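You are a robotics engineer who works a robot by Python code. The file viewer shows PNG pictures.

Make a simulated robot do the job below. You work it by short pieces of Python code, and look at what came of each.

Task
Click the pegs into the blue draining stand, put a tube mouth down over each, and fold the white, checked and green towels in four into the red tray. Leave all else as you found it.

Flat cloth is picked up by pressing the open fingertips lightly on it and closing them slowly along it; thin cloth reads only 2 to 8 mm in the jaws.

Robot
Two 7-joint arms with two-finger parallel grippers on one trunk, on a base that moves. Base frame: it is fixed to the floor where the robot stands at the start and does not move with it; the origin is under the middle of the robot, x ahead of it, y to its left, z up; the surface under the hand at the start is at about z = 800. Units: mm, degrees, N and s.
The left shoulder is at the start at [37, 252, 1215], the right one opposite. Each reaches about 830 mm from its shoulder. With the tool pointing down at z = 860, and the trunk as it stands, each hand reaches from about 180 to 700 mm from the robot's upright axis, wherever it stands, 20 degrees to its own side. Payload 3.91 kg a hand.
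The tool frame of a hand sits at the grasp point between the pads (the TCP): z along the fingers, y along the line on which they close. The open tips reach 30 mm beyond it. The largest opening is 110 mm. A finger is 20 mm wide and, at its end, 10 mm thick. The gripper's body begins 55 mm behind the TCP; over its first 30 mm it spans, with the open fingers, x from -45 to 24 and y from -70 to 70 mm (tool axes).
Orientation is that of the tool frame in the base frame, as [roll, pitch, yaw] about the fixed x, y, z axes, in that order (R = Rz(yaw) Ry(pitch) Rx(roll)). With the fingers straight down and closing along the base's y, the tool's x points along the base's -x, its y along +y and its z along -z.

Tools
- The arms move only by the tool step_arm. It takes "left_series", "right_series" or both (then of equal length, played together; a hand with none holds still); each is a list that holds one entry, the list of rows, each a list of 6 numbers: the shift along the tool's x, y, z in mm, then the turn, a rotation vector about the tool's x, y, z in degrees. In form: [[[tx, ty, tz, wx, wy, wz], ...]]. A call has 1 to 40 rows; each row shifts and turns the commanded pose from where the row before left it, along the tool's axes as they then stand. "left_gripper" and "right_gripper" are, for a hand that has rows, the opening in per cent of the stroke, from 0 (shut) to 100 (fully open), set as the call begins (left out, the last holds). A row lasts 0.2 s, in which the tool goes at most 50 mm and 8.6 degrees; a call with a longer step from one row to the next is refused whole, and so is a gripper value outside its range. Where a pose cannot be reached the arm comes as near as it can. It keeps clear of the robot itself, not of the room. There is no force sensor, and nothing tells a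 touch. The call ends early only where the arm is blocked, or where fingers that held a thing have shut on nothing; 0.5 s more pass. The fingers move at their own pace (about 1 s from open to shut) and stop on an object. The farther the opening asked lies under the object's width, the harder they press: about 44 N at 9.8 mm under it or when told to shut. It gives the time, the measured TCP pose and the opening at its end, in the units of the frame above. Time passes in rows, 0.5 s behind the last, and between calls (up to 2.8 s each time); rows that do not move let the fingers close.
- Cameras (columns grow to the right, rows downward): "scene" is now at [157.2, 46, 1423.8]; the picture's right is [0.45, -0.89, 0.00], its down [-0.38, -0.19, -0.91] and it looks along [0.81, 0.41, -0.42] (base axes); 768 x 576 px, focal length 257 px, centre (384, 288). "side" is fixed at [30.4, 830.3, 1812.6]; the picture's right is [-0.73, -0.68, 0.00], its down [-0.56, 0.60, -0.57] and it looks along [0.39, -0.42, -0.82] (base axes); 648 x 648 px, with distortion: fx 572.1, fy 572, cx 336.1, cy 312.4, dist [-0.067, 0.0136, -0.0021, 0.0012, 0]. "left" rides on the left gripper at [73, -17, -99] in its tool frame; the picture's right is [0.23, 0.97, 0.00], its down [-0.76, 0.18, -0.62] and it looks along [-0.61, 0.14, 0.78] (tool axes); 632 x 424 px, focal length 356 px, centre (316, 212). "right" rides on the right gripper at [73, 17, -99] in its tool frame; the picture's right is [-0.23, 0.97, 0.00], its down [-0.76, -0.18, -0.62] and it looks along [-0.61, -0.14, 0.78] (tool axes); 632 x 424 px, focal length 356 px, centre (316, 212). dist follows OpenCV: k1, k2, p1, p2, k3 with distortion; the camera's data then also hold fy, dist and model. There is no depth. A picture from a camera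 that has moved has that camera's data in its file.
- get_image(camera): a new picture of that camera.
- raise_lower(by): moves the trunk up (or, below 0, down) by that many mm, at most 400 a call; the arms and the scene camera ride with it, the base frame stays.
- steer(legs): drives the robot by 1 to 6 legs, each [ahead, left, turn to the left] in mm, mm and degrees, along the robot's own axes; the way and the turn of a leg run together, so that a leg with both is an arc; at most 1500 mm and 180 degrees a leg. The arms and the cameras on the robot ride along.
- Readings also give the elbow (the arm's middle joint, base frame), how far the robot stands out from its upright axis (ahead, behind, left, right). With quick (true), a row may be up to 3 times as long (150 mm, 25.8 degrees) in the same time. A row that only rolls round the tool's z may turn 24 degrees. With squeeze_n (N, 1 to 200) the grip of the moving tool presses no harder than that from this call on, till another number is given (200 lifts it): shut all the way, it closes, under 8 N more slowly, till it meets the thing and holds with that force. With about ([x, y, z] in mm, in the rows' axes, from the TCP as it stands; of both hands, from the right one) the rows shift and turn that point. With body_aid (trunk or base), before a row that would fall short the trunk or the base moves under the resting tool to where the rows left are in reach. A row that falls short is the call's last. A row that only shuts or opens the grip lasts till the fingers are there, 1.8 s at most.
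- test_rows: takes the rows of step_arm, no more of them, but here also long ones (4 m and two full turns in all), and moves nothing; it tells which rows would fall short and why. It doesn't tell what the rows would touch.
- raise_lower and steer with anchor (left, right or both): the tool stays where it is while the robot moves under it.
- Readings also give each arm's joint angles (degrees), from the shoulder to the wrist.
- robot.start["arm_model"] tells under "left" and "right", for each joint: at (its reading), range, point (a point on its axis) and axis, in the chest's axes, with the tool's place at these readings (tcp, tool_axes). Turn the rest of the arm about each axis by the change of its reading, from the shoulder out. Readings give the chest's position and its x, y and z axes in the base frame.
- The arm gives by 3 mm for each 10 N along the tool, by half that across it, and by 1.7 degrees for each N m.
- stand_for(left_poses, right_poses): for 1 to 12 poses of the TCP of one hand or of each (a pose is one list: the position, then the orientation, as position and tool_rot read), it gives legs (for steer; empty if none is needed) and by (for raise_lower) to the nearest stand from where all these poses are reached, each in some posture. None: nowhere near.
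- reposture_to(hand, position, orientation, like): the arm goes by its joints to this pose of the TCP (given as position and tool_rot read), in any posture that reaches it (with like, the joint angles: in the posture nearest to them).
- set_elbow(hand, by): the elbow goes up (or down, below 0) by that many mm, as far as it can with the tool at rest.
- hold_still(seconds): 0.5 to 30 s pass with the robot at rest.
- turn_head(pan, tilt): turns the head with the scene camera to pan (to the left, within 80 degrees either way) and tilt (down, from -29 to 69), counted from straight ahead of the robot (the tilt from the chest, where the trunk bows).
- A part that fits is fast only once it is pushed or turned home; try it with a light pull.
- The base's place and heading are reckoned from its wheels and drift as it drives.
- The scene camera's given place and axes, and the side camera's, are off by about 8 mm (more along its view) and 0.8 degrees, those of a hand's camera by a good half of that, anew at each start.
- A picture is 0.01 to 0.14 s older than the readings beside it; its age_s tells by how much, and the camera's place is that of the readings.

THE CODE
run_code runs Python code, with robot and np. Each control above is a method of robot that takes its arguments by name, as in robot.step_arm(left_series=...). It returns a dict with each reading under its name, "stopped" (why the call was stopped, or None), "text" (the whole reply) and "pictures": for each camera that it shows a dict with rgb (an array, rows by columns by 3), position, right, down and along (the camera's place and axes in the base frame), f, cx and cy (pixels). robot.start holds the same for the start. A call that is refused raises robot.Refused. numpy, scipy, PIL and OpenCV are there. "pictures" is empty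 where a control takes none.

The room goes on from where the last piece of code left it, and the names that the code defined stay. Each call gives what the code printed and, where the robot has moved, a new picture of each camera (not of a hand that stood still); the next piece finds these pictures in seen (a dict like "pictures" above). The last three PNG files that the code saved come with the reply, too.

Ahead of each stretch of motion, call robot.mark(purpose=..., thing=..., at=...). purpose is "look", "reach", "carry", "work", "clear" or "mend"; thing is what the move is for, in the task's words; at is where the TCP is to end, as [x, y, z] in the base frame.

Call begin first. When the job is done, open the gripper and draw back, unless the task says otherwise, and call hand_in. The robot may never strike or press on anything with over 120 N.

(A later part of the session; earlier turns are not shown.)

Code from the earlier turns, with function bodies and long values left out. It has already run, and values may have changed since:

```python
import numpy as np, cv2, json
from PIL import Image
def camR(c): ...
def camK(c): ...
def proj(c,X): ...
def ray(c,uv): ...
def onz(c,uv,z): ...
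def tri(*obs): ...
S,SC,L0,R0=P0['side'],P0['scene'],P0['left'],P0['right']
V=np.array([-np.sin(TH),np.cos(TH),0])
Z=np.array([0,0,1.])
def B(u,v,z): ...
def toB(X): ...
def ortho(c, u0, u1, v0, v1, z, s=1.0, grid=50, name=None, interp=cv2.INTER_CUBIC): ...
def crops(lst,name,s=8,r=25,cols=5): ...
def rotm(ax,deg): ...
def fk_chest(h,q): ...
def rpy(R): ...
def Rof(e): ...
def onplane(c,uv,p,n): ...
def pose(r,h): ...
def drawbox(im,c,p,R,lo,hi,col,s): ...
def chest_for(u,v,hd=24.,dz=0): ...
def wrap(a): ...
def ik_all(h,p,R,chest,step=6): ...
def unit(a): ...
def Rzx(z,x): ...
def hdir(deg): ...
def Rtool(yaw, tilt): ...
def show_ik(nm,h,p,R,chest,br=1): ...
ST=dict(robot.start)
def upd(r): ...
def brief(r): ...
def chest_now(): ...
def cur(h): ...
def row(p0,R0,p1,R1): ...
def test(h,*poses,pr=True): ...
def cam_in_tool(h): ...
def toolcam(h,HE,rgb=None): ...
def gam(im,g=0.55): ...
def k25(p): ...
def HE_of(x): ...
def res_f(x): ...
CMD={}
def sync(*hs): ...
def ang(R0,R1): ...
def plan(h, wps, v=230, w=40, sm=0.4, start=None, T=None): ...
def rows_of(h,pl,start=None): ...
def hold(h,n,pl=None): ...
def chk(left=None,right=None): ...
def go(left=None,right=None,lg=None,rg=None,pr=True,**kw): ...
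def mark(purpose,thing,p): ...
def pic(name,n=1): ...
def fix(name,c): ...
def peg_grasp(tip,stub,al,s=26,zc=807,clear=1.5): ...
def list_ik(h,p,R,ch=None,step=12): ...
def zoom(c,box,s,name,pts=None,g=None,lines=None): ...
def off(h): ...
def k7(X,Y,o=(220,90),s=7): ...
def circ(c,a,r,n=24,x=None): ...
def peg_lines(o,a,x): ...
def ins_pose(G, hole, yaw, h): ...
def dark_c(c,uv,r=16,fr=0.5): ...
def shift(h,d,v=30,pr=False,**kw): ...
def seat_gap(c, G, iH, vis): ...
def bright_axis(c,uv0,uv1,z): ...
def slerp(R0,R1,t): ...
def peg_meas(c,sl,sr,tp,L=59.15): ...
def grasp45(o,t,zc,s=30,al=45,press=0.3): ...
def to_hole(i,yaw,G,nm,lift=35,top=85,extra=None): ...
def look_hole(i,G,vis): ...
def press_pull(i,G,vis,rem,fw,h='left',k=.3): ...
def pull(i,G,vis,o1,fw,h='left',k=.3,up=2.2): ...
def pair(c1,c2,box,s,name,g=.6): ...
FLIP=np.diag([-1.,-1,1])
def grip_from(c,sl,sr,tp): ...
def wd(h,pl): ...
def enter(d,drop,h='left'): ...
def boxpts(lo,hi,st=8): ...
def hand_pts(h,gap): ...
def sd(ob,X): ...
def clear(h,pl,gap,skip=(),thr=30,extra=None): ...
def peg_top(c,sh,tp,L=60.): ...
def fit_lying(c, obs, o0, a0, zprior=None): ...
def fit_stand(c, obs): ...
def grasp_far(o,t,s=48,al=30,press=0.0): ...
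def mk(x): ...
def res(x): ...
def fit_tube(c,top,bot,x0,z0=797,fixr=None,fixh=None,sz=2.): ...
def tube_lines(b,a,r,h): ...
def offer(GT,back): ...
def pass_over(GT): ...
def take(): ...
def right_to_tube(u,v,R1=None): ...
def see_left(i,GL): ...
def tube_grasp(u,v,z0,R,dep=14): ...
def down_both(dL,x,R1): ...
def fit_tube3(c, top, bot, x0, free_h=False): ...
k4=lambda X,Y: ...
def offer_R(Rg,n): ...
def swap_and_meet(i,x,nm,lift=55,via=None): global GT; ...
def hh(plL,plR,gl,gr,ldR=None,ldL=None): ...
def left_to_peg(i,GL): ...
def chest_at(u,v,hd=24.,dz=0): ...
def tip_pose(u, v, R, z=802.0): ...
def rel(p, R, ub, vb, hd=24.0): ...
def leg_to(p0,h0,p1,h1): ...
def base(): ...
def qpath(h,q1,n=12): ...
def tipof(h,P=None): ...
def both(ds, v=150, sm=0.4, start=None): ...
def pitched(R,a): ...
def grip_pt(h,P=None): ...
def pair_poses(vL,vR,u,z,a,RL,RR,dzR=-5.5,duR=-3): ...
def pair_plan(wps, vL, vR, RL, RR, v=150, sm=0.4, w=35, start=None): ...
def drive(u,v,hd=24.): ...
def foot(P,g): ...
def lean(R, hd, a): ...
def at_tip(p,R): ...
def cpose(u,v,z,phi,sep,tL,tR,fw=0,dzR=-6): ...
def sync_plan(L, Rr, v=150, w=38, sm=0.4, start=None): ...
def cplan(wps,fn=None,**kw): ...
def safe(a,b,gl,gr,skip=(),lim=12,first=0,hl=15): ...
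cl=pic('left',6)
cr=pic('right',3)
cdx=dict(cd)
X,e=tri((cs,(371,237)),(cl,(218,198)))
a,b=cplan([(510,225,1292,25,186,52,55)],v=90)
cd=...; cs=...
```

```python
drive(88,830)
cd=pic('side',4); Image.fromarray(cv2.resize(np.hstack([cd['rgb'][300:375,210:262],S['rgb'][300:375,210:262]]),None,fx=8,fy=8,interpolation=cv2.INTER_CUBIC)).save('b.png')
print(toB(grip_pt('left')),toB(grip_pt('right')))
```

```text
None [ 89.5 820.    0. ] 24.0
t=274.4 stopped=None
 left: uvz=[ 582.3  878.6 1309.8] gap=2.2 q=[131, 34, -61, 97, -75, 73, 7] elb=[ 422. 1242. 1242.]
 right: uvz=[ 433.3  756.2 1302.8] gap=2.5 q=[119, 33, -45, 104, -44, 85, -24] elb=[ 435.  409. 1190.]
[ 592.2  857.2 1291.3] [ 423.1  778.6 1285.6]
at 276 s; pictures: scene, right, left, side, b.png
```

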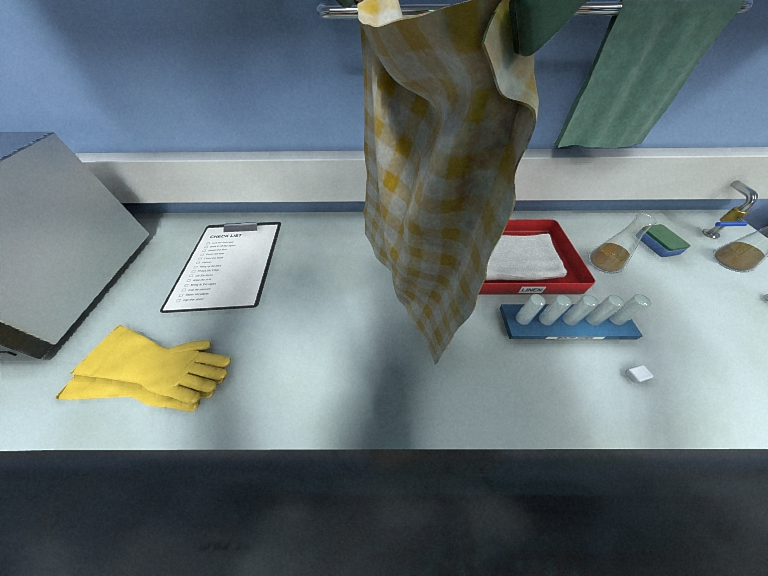

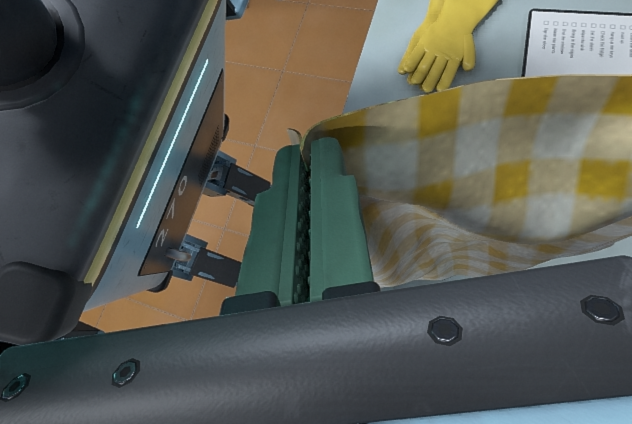

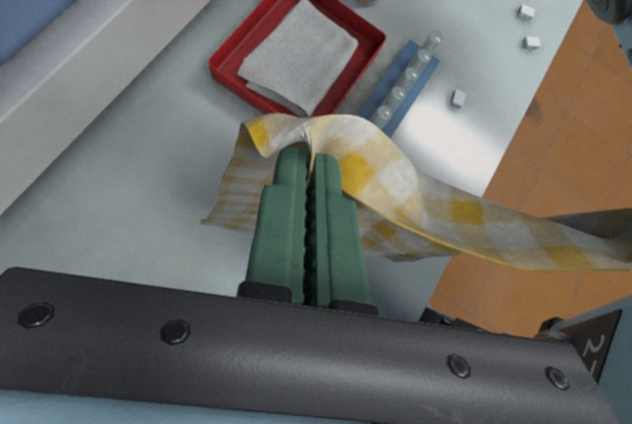

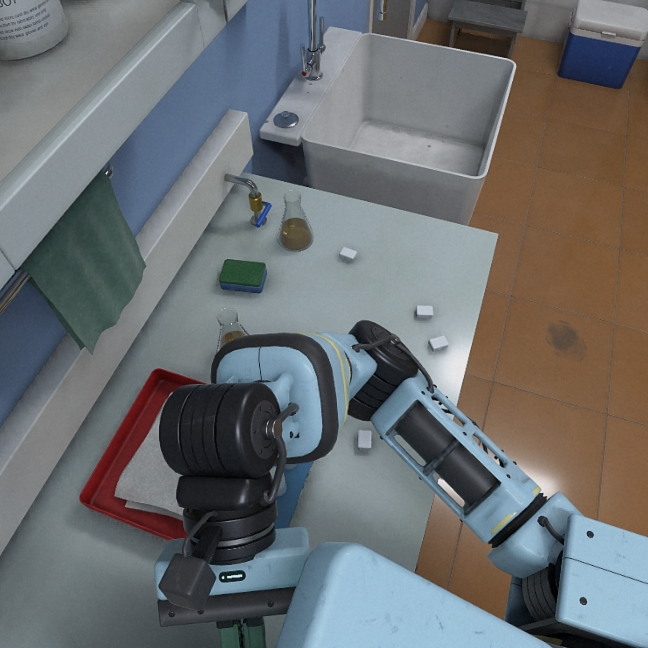

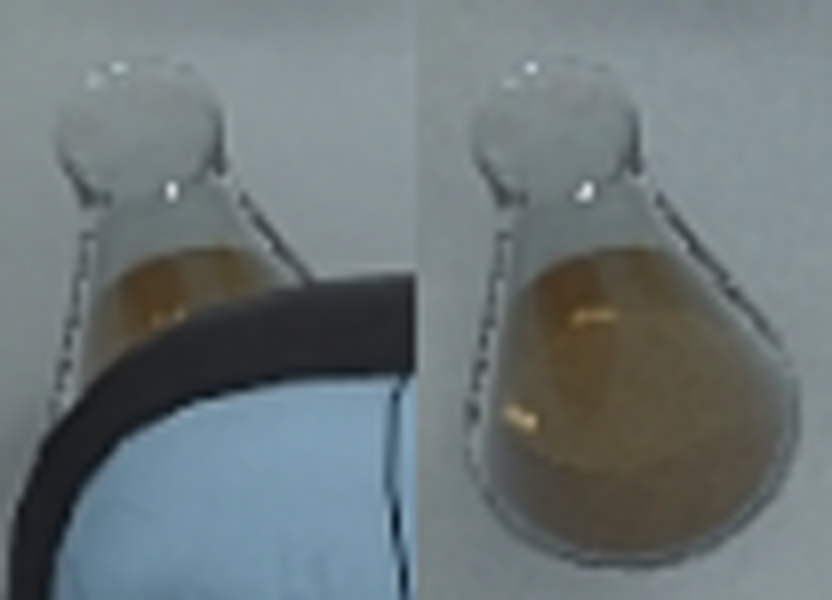

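```python
T=np.array([500,955.]); dd=np.array([np.cos(np.radians(-65)),np.sin(np.radians(-65))])
def W(s,z,tL,tR,sep=190,phi=25,T=T,side=0): c=T+s*dd+side*np.array([-dd[1],dd[0]]); return (c[0],c[1],z,phi,sep,tL,tR)
lay=[(W(0,1185,32,45),160),(W(15,1163,30,45),100),(W(75,1138,30,42),110),(W(170,1052,30,35),130),(W(268,958,30,25),130)]
ret=[W(215,962,25,22),W(140,925,20,16),W(85,860,15,10),W(68,815,12,8)]
a,b=cplan(lay+ret,v=110); ok=safe(a,b,3,3)
if ok:
    a,b=cplan(lay); mark('work','checked towel',b[-1][0]); go(left=a,right=b)
cs=pic('scene',4); ortho(cs,320,800,600,1080,800,2,name='a.png'); pass
```

```text
clear left {('bench', 'fing'): (12, 34)}
clear right {('bench', 'fing'): (7, 34)}
hands 74 bad {}
test(35 rows): every row is in reach
t=280.7 stopped=None
 left: uvz=[692.8 765.5 984.2] gap=2.2 q=[109, 10, -80, 72, -96, 66, -5] elb=[ 477. 1104. 1121.]
 right: uvz=[532.6 660.8 978.8] gap=2.5 q=[100, 47, -70, 109, -77, 87, -54] elb=[ 385.  345. 1095.]
   left meas-cmd [-0.3 -0.3  0.2] ang 0.22
   right meas-cmd [ 0.1  0.3 -0.4] ang 0.30
at 281 s; pictures: scene, right, left, side, a.png
```

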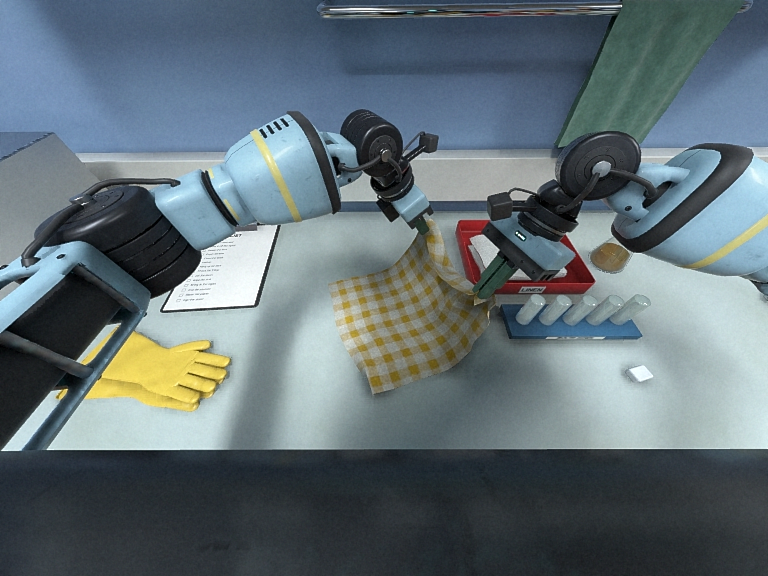

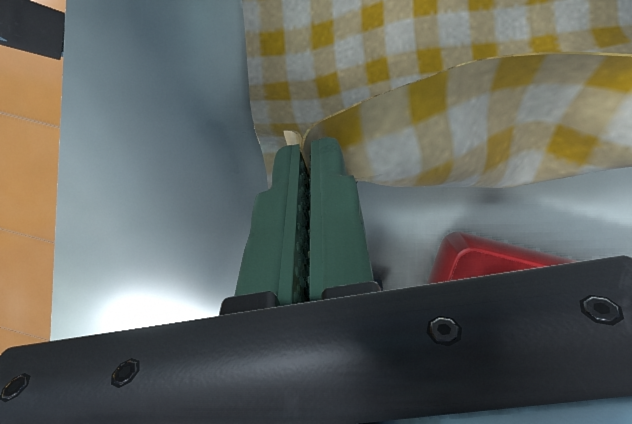

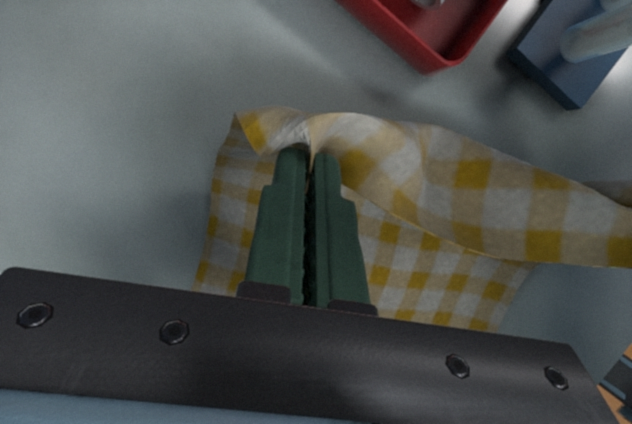

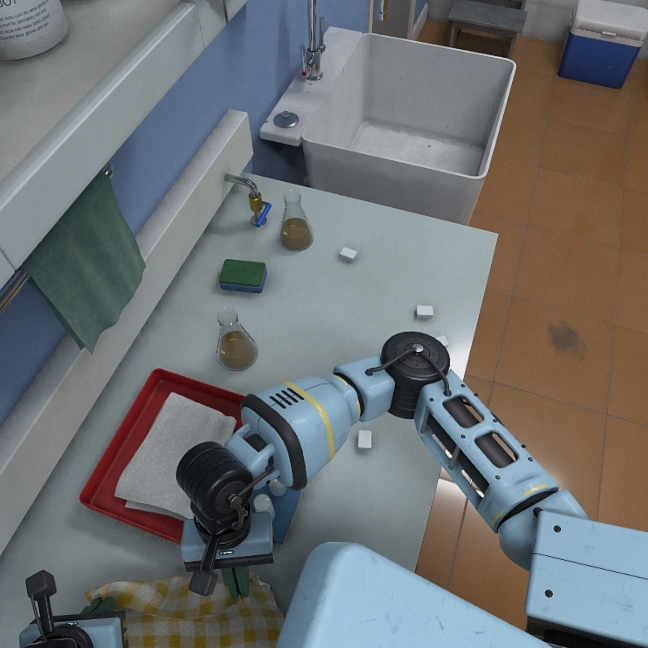

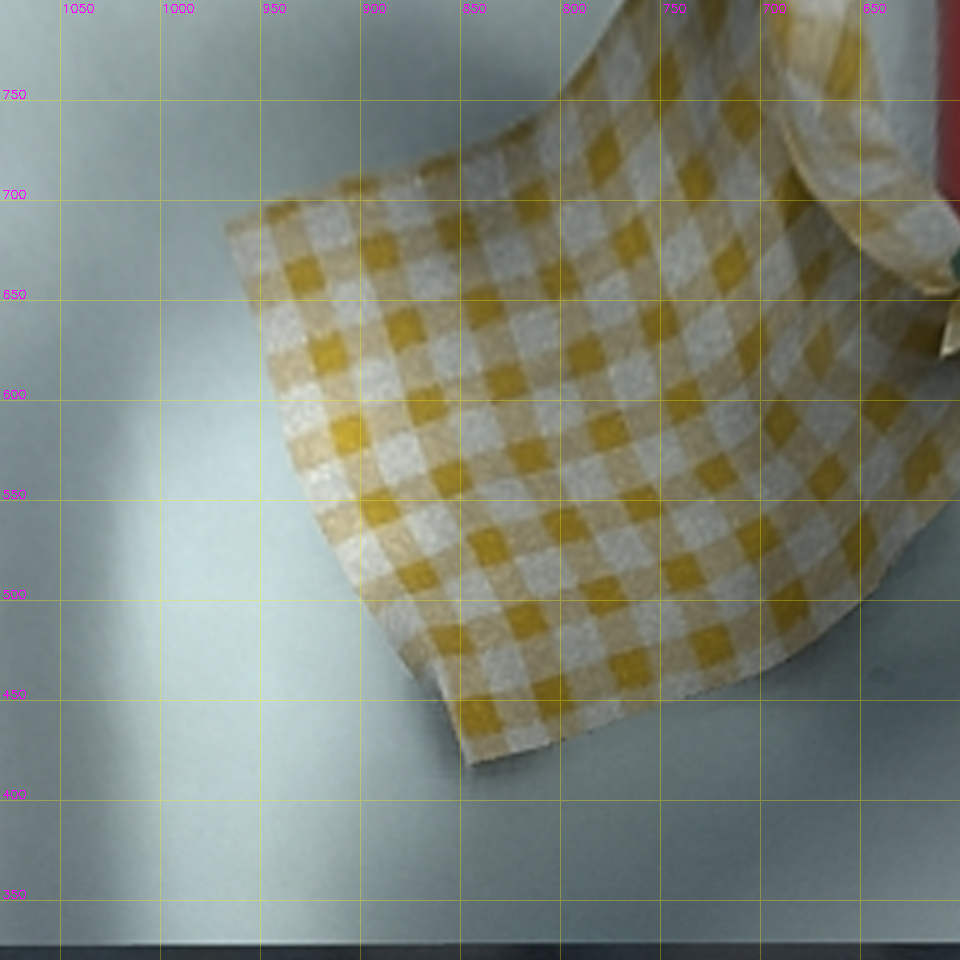

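```python
cr=pic('right',3); cl=pic('left',4)
ortho(cr,380,760,660,1000,798.5,2.6,name='a.png'); ortho(cl,380,760,660,1000,804,2.6,name='b.png'); ortho(cs,380,760,660,1000,803,2.6,name='c.png'); pass
```

```text
at 281 s; pictures: a.png, b.png, c.png
```

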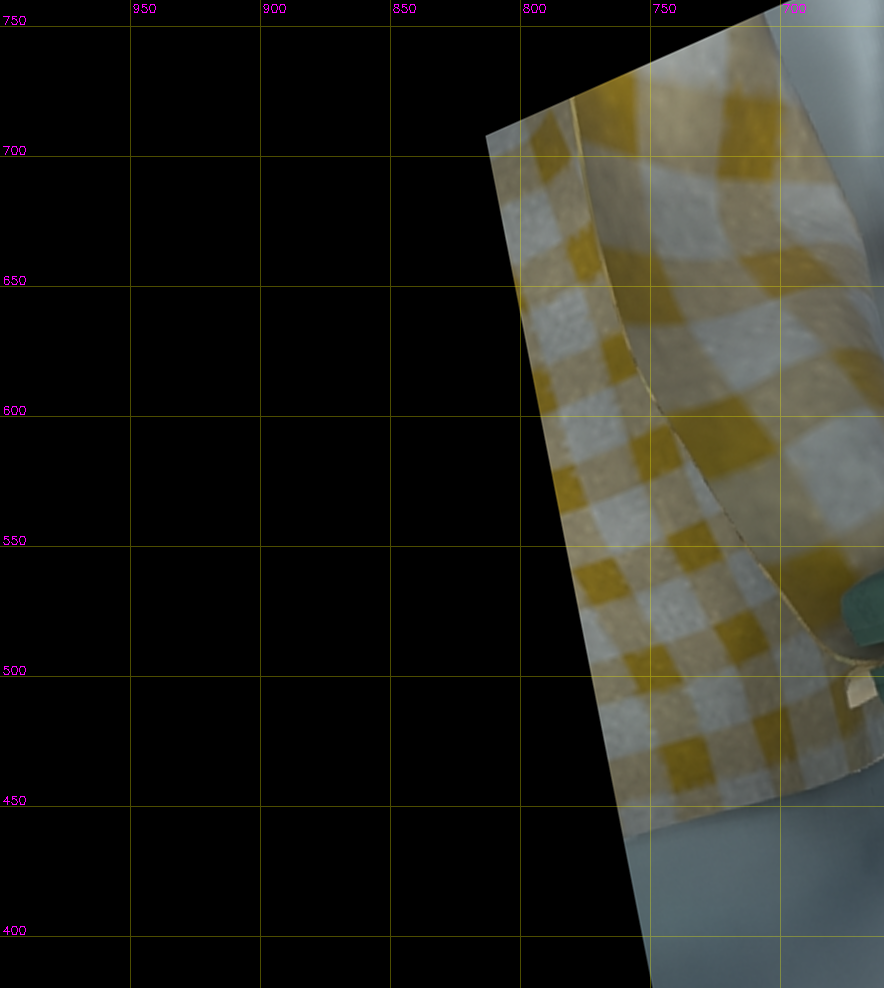

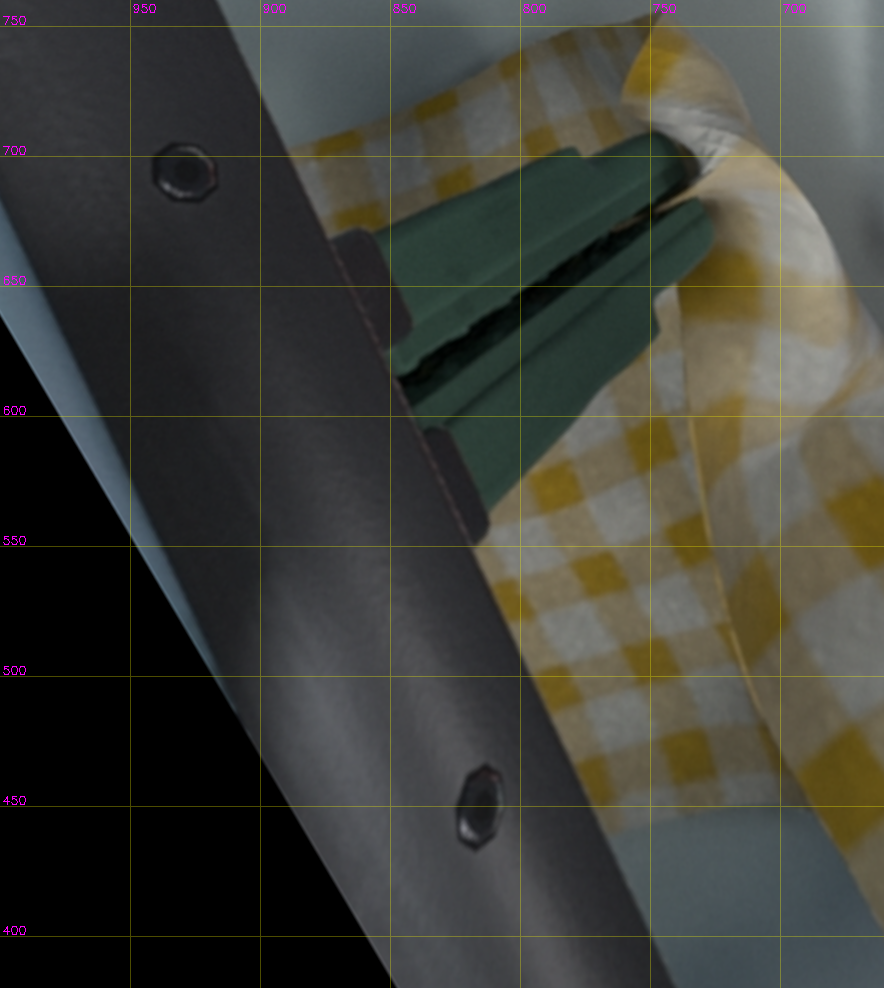

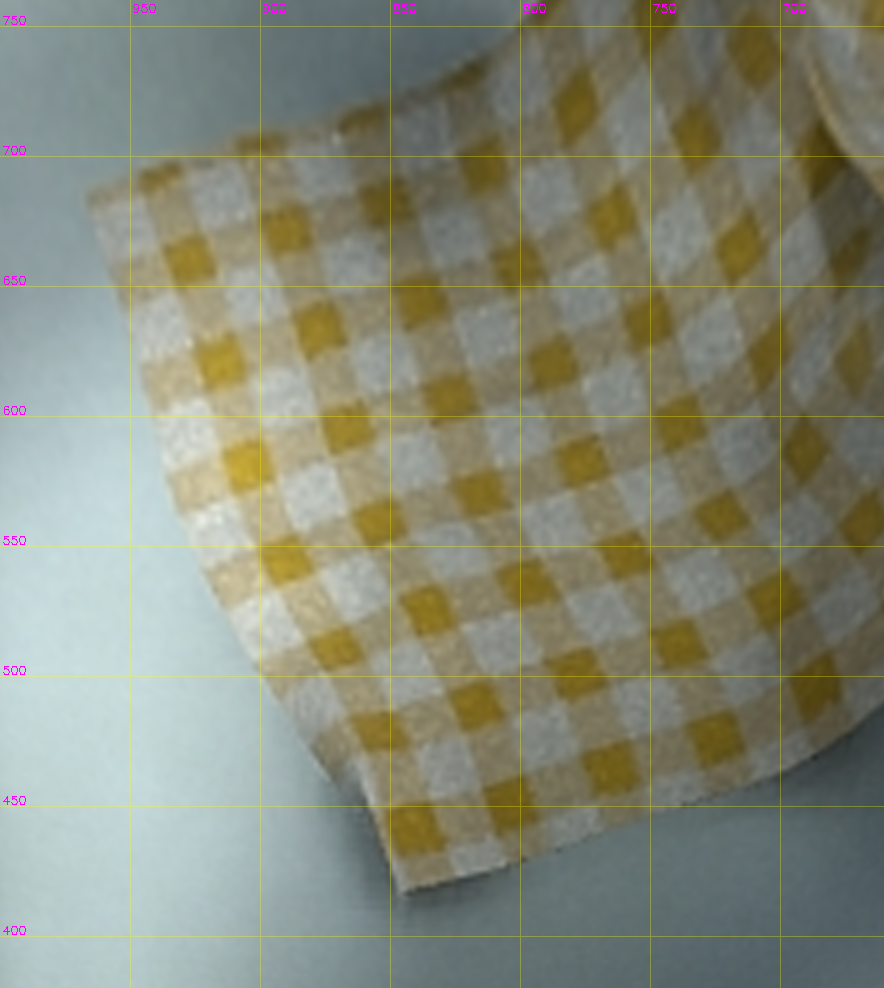

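```python
C0=np.array([603,768.]); bk=(np.array([545,918.])-C0); print(np.linalg.norm(bk)); bk/=np.linalg.norm(bk)
def Wb(x,h,tL,tR,sep=197,phi=23.5): c=C0+x*bk; return (c[0],c[1],804+h,phi,sep,tL,tR)
ret=[(Wb(-8,160,26,22,193),120),(Wb(58,142,20,16),130),(Wb(118,92,14,10),130),(Wb(152,45,10,8),100),(Wb(160,22,8,8),60)]
a,b=cplan(ret); mark('work','checked towel',b[-1][0])
if safe(a,b,3,3): go(left=a,right=b)
cs=pic('scene',4); cr=pic('right',3); cl=pic('left',4)
ortho(cs,360,800,660,1040,803,2.2,name='a.png'); pass
```

```text
160.822883943797
clear left {('bench', 'fing'): (24, 14)}
clear right {('bench', 'fing'): (18, 14)}
hands 80 bad {}
test(15 rows): every row is in reach
t=284.6 stopped=None
 left: uvz=[633.9 960.7 855.6] gap=2.2 q=[103, 32, -91, 90, -99, 75, -8] elb=[ 437. 1227. 1087.]
 right: uvz=[456.5 874.6 849. ] gap=2.5 q=[97, 10, -91, 104, -106, 82, -20] elb=[ 462.  541. 1045.]
   left meas-cmd [-0.1  0.4 -0.1] ang 0.22
   right meas-cmd [-0.1  0.5 -0.7] ang 0.34
at 285 s; pictures: scene, right, left, side, a.png
```

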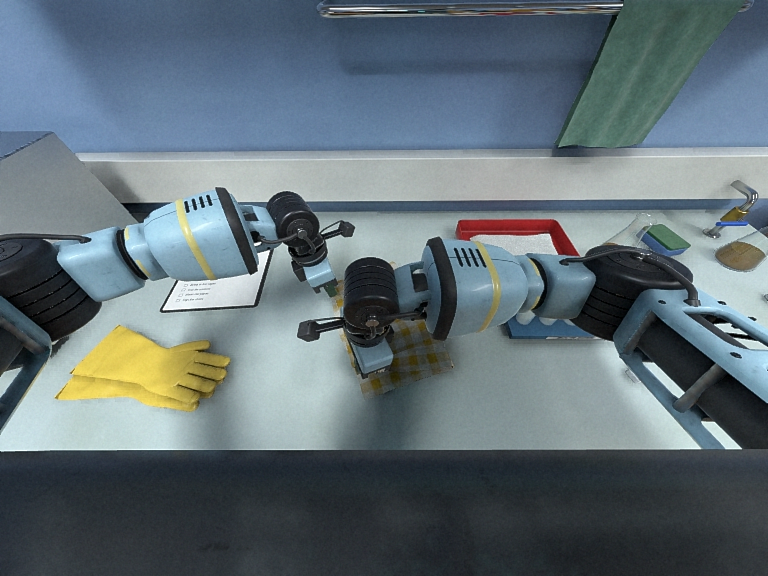

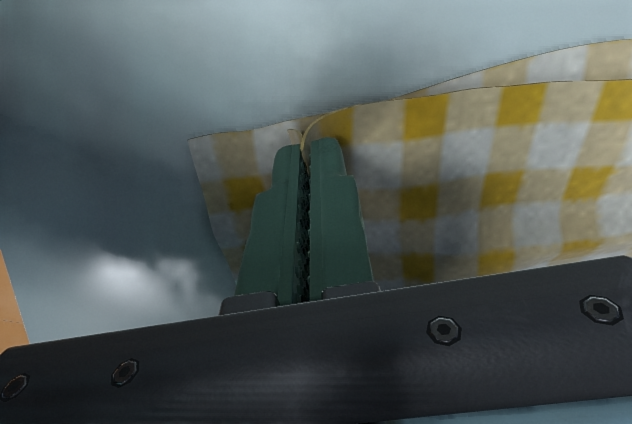

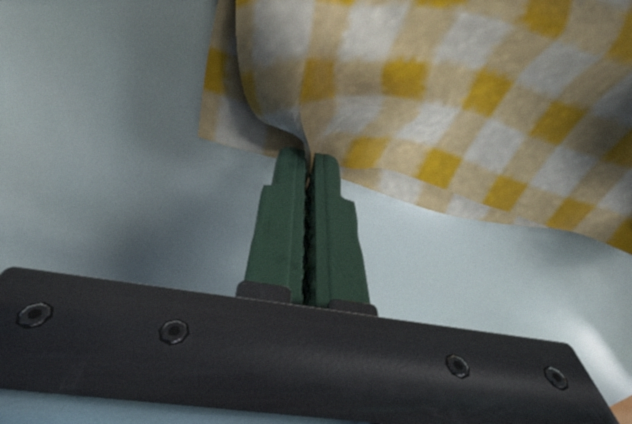

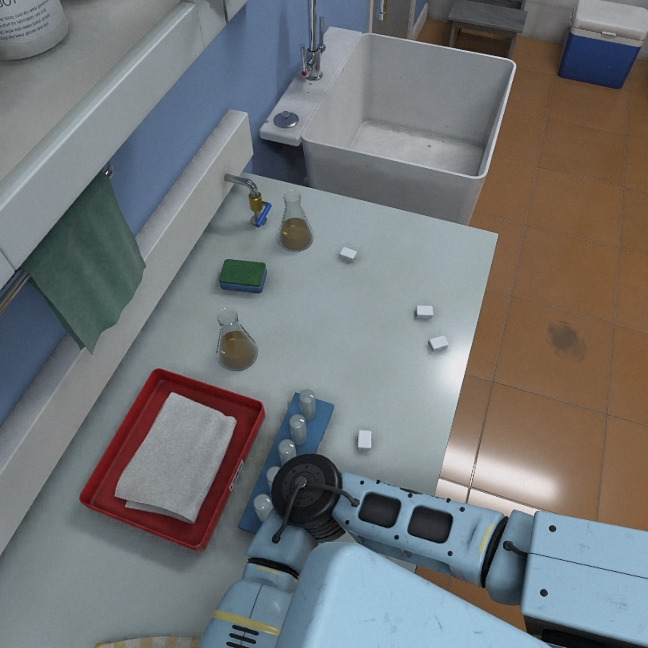

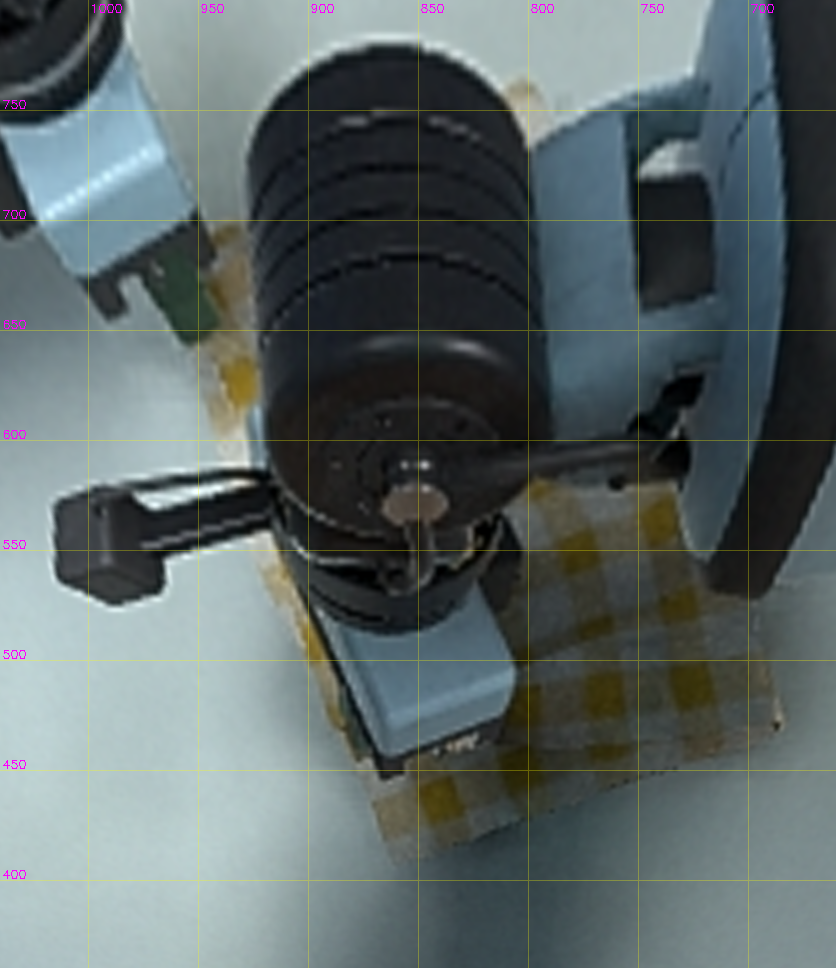

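```python
gl,gr=toB(grip_pt('left',cur('left'))),toB(grip_pt('right',cur('right'))); print(gl,gr)
for nm,c,q,z in [('B',cr,(188,139),798.5),('edge R',cr,(300,118),798.5),('edge R2',cr,(410,92),798.5),('edge R3',cr,(620,40),798.5),('C',cl,(198,136),804),('edge L',cl,(275,157),804)]: print(nm,toB(onz(c,q,z)))
ortho(cr,380,620,760,980,798.5,3.5,name='a.png',grid=20); ortho(cl,480,740,800,1020,804,3.5,name='b.png',grid=20); pass
```

```text
[635.5 957.  825.9] [454.7 878.6 819.3]
B [400.2 870.5 798.5]
edge R [447.5 889.2 798.5]
edge R2 [489.9 908.3 798.5]
edge R3 [561.  941.3 798.5]
C [677.3 978.6 804. ]
edge L [643.8 966.9 804. ]
at 285 s; pictures: a.png, b.png
```

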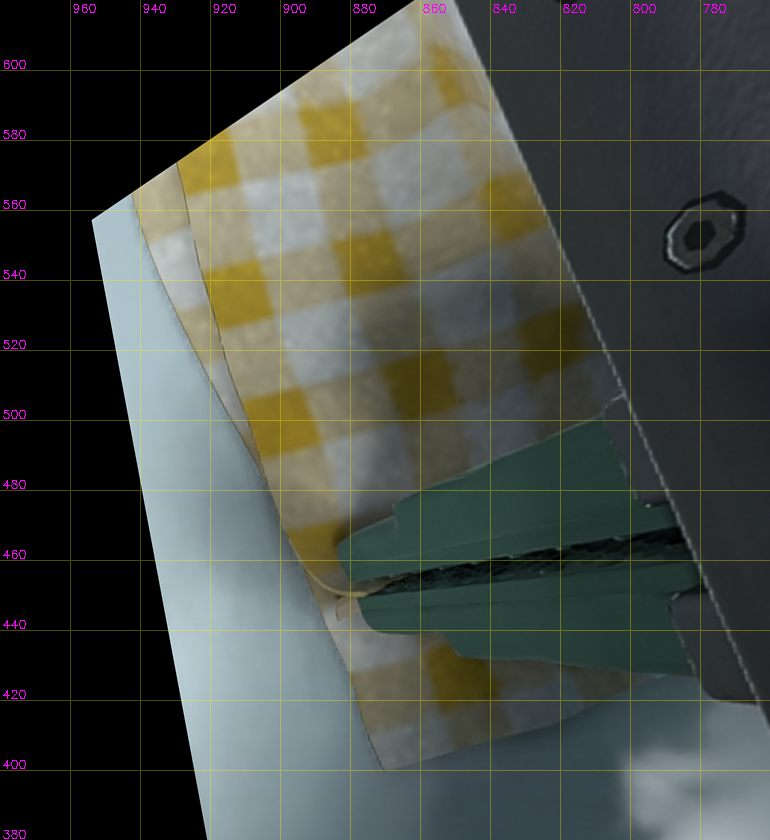

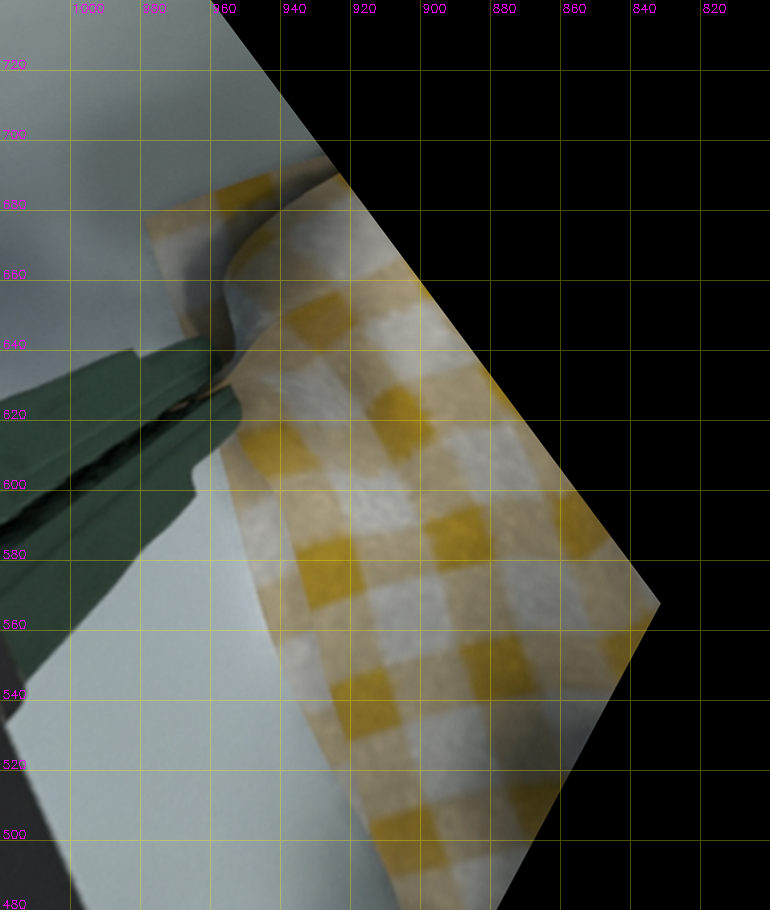

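```python
pl_,Rl_=CMD['left']; pr_,Rr_=CMD['right']
a=plan('left',[(pl_+B(.5,-.5,-15),Rl_,50)],sm=.2); b=plan('right',[(pr_+B(-3,0,-15),Rr_,50)],sm=.2)
RL3=Rtool(-69.5,25)@FLIP; RR3=Rtool(110.5,25)@FLIP
pL3=tip_pose(551,912,RL3,804+55); pR3=tip_pose(594,779,RR3,798+55)
st=dict(left=a[-1],right=b[-1])
a2,b2=sync_plan([(a[-1][0]+B(4,2,42),Rl_,110),(pL3,RL3)],[(b[-1][0]+B(-4,-2,42),Rr_,110),(pR3,RR3)],start=st,v=140)
if safe(a+a2,b+b2,44,44):
    go(left=a,right=b,pr=False)
    mark('clear','checked towel',b[-1][0]+42*Z); go(left=hold('left',1),right=hold('right',1),lg=44,rg=44,pr=False)
    mark('reach','checked towel',pR3-55*Z); go(left=a2,right=b2)
cs=pic('scene',4); cr=pic('right',3); cl=pic('left',4)
ortho(cs,360,800,660,1040,803,2.2,name='a.png'); ortho(cr,380,780,660,960,800,2.4,name='b.png'); ortho(cl,380,780,740,1040,805,2.4,name='c.png'); pass
```

```text
clear left {('bench', 'fing'): (9, 2)}
clear right {('bench', 'fing'): (3, 2)}
hands 10 bad {}
test(14 rows): every row is in reach
at 285 s; pictures: scene, side, a.png, b.png, c.png
```

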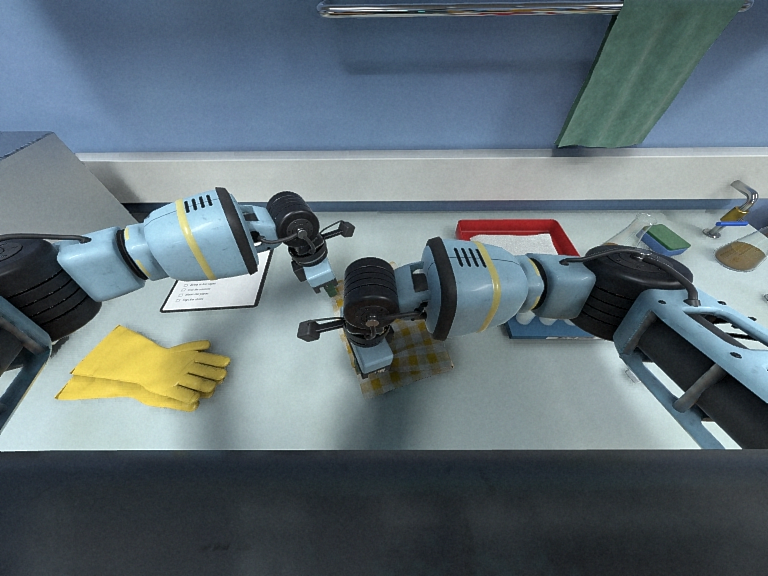

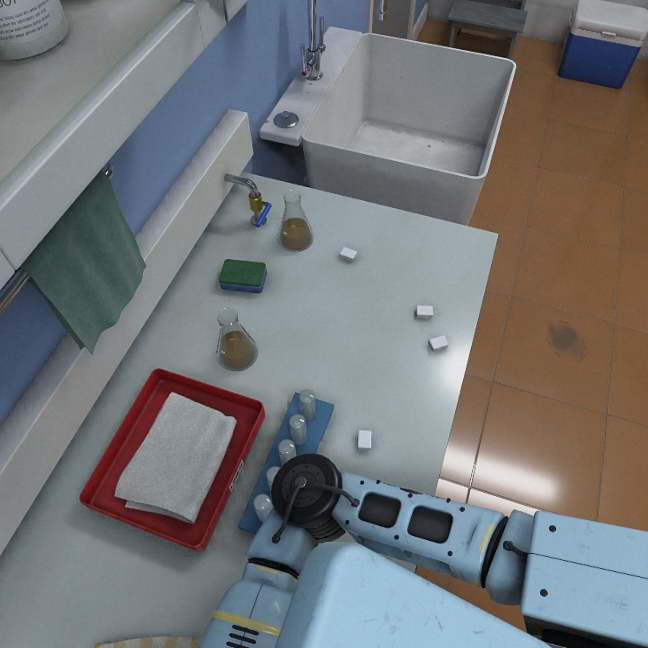

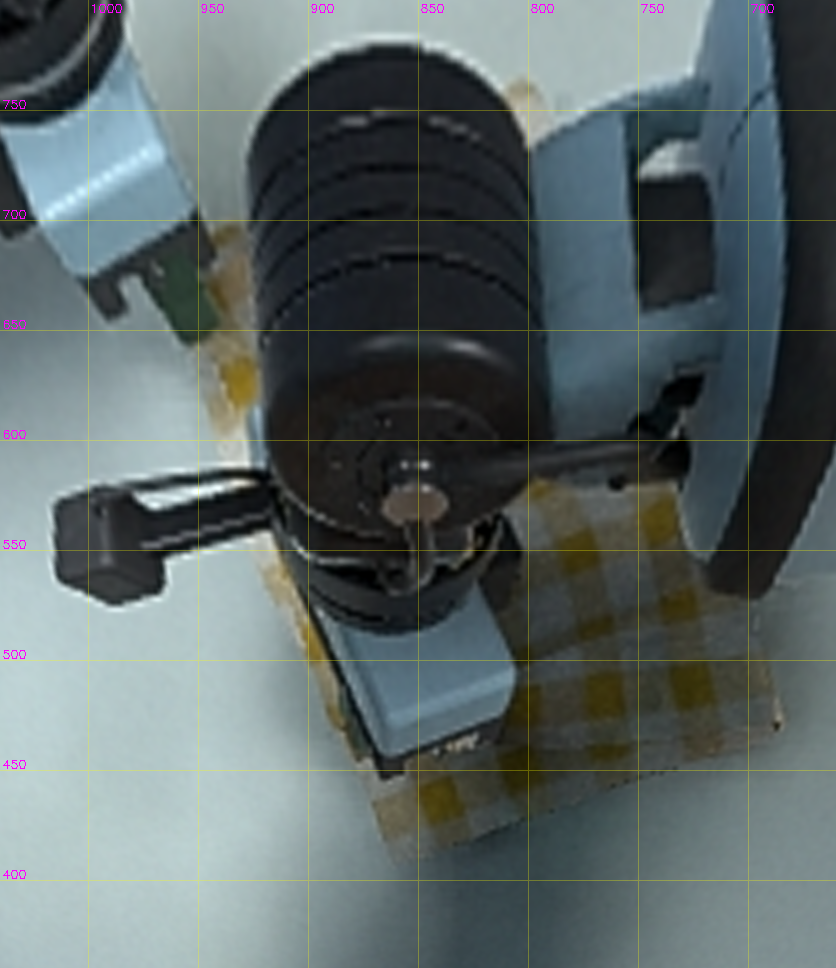

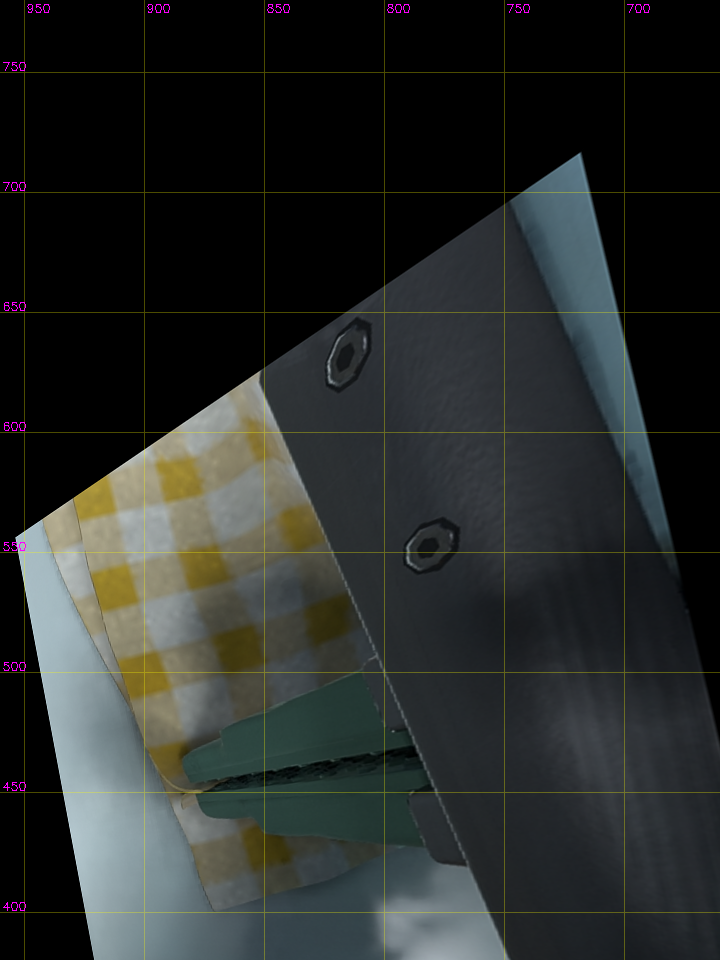

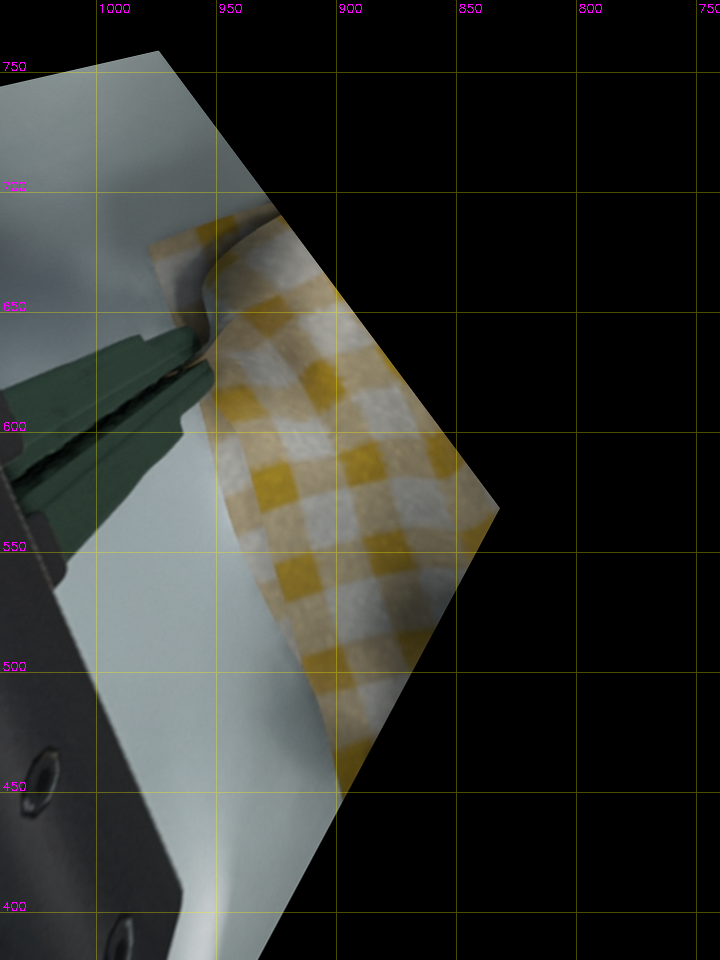

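```python
a2,b2=sync_plan([(a[-1][0]+B(4,2,40),Rl_,110),(tip_pose(600,950,RL3,862),RL3),(pL3,RL3)],[(b[-1][0]+B(-4,-2,40),Rr_,110),(tip_pose(505,790,RR3,856),RR3),(pR3,RR3)],start=st,v=160)
print(hh(a2,b2,44,44))
if safe(a+a2,b+b2,44,44,hl=25):
    go(left=a,right=b,pr=False)
    mark('clear','checked towel',b[-1][0]+42*Z); go(left=hold('left',1),right=hold('right',1),lg=44,rg=44,pr=False)
    mark('reach','checked towel',pR3-55*Z); go(left=a2,right=b2)
    cs=pic('scene',4); cr=pic('right',3); cl=pic('left',4)
    ortho(cs,360,800,660,1040,803,2.2,name='a.png'); ortho(cr,380,780,660,960,800,2.4,name='b.png'); ortho(cl,380,780,740,1040,805,2.4,name='c.png')
```

```text
[85, 88, 85, 76, 79, 86, 66, 34, 36, 38]
clear left {('bench', 'fing'): (9, 2)}
clear right {('bench', 'fing'): (3, 2)}
hands 34 bad {}
test(13 rows): every row is in reach
t=288.7 stopped=None
 left: uvz=[549.2 916.2 890.2] gap=43.7 q=[100, 42, -88, 115, -105, 63, 4] elb=[ 404. 1276. 1082.]
 right: uvz=[594.6 776.6 884.4] gap=44.3 q=[96, 26, -78, 87, -88, 77, -53] elb=[ 441.  453. 1053.]
   left meas-cmd [-0.5  0.8 -0.2] ang 0.15
   right meas-cmd [-0.7  1.  -0. ] ang 0.21
at 289 s; pictures: scene, right, left, side, a.png, b.png, c.png
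```

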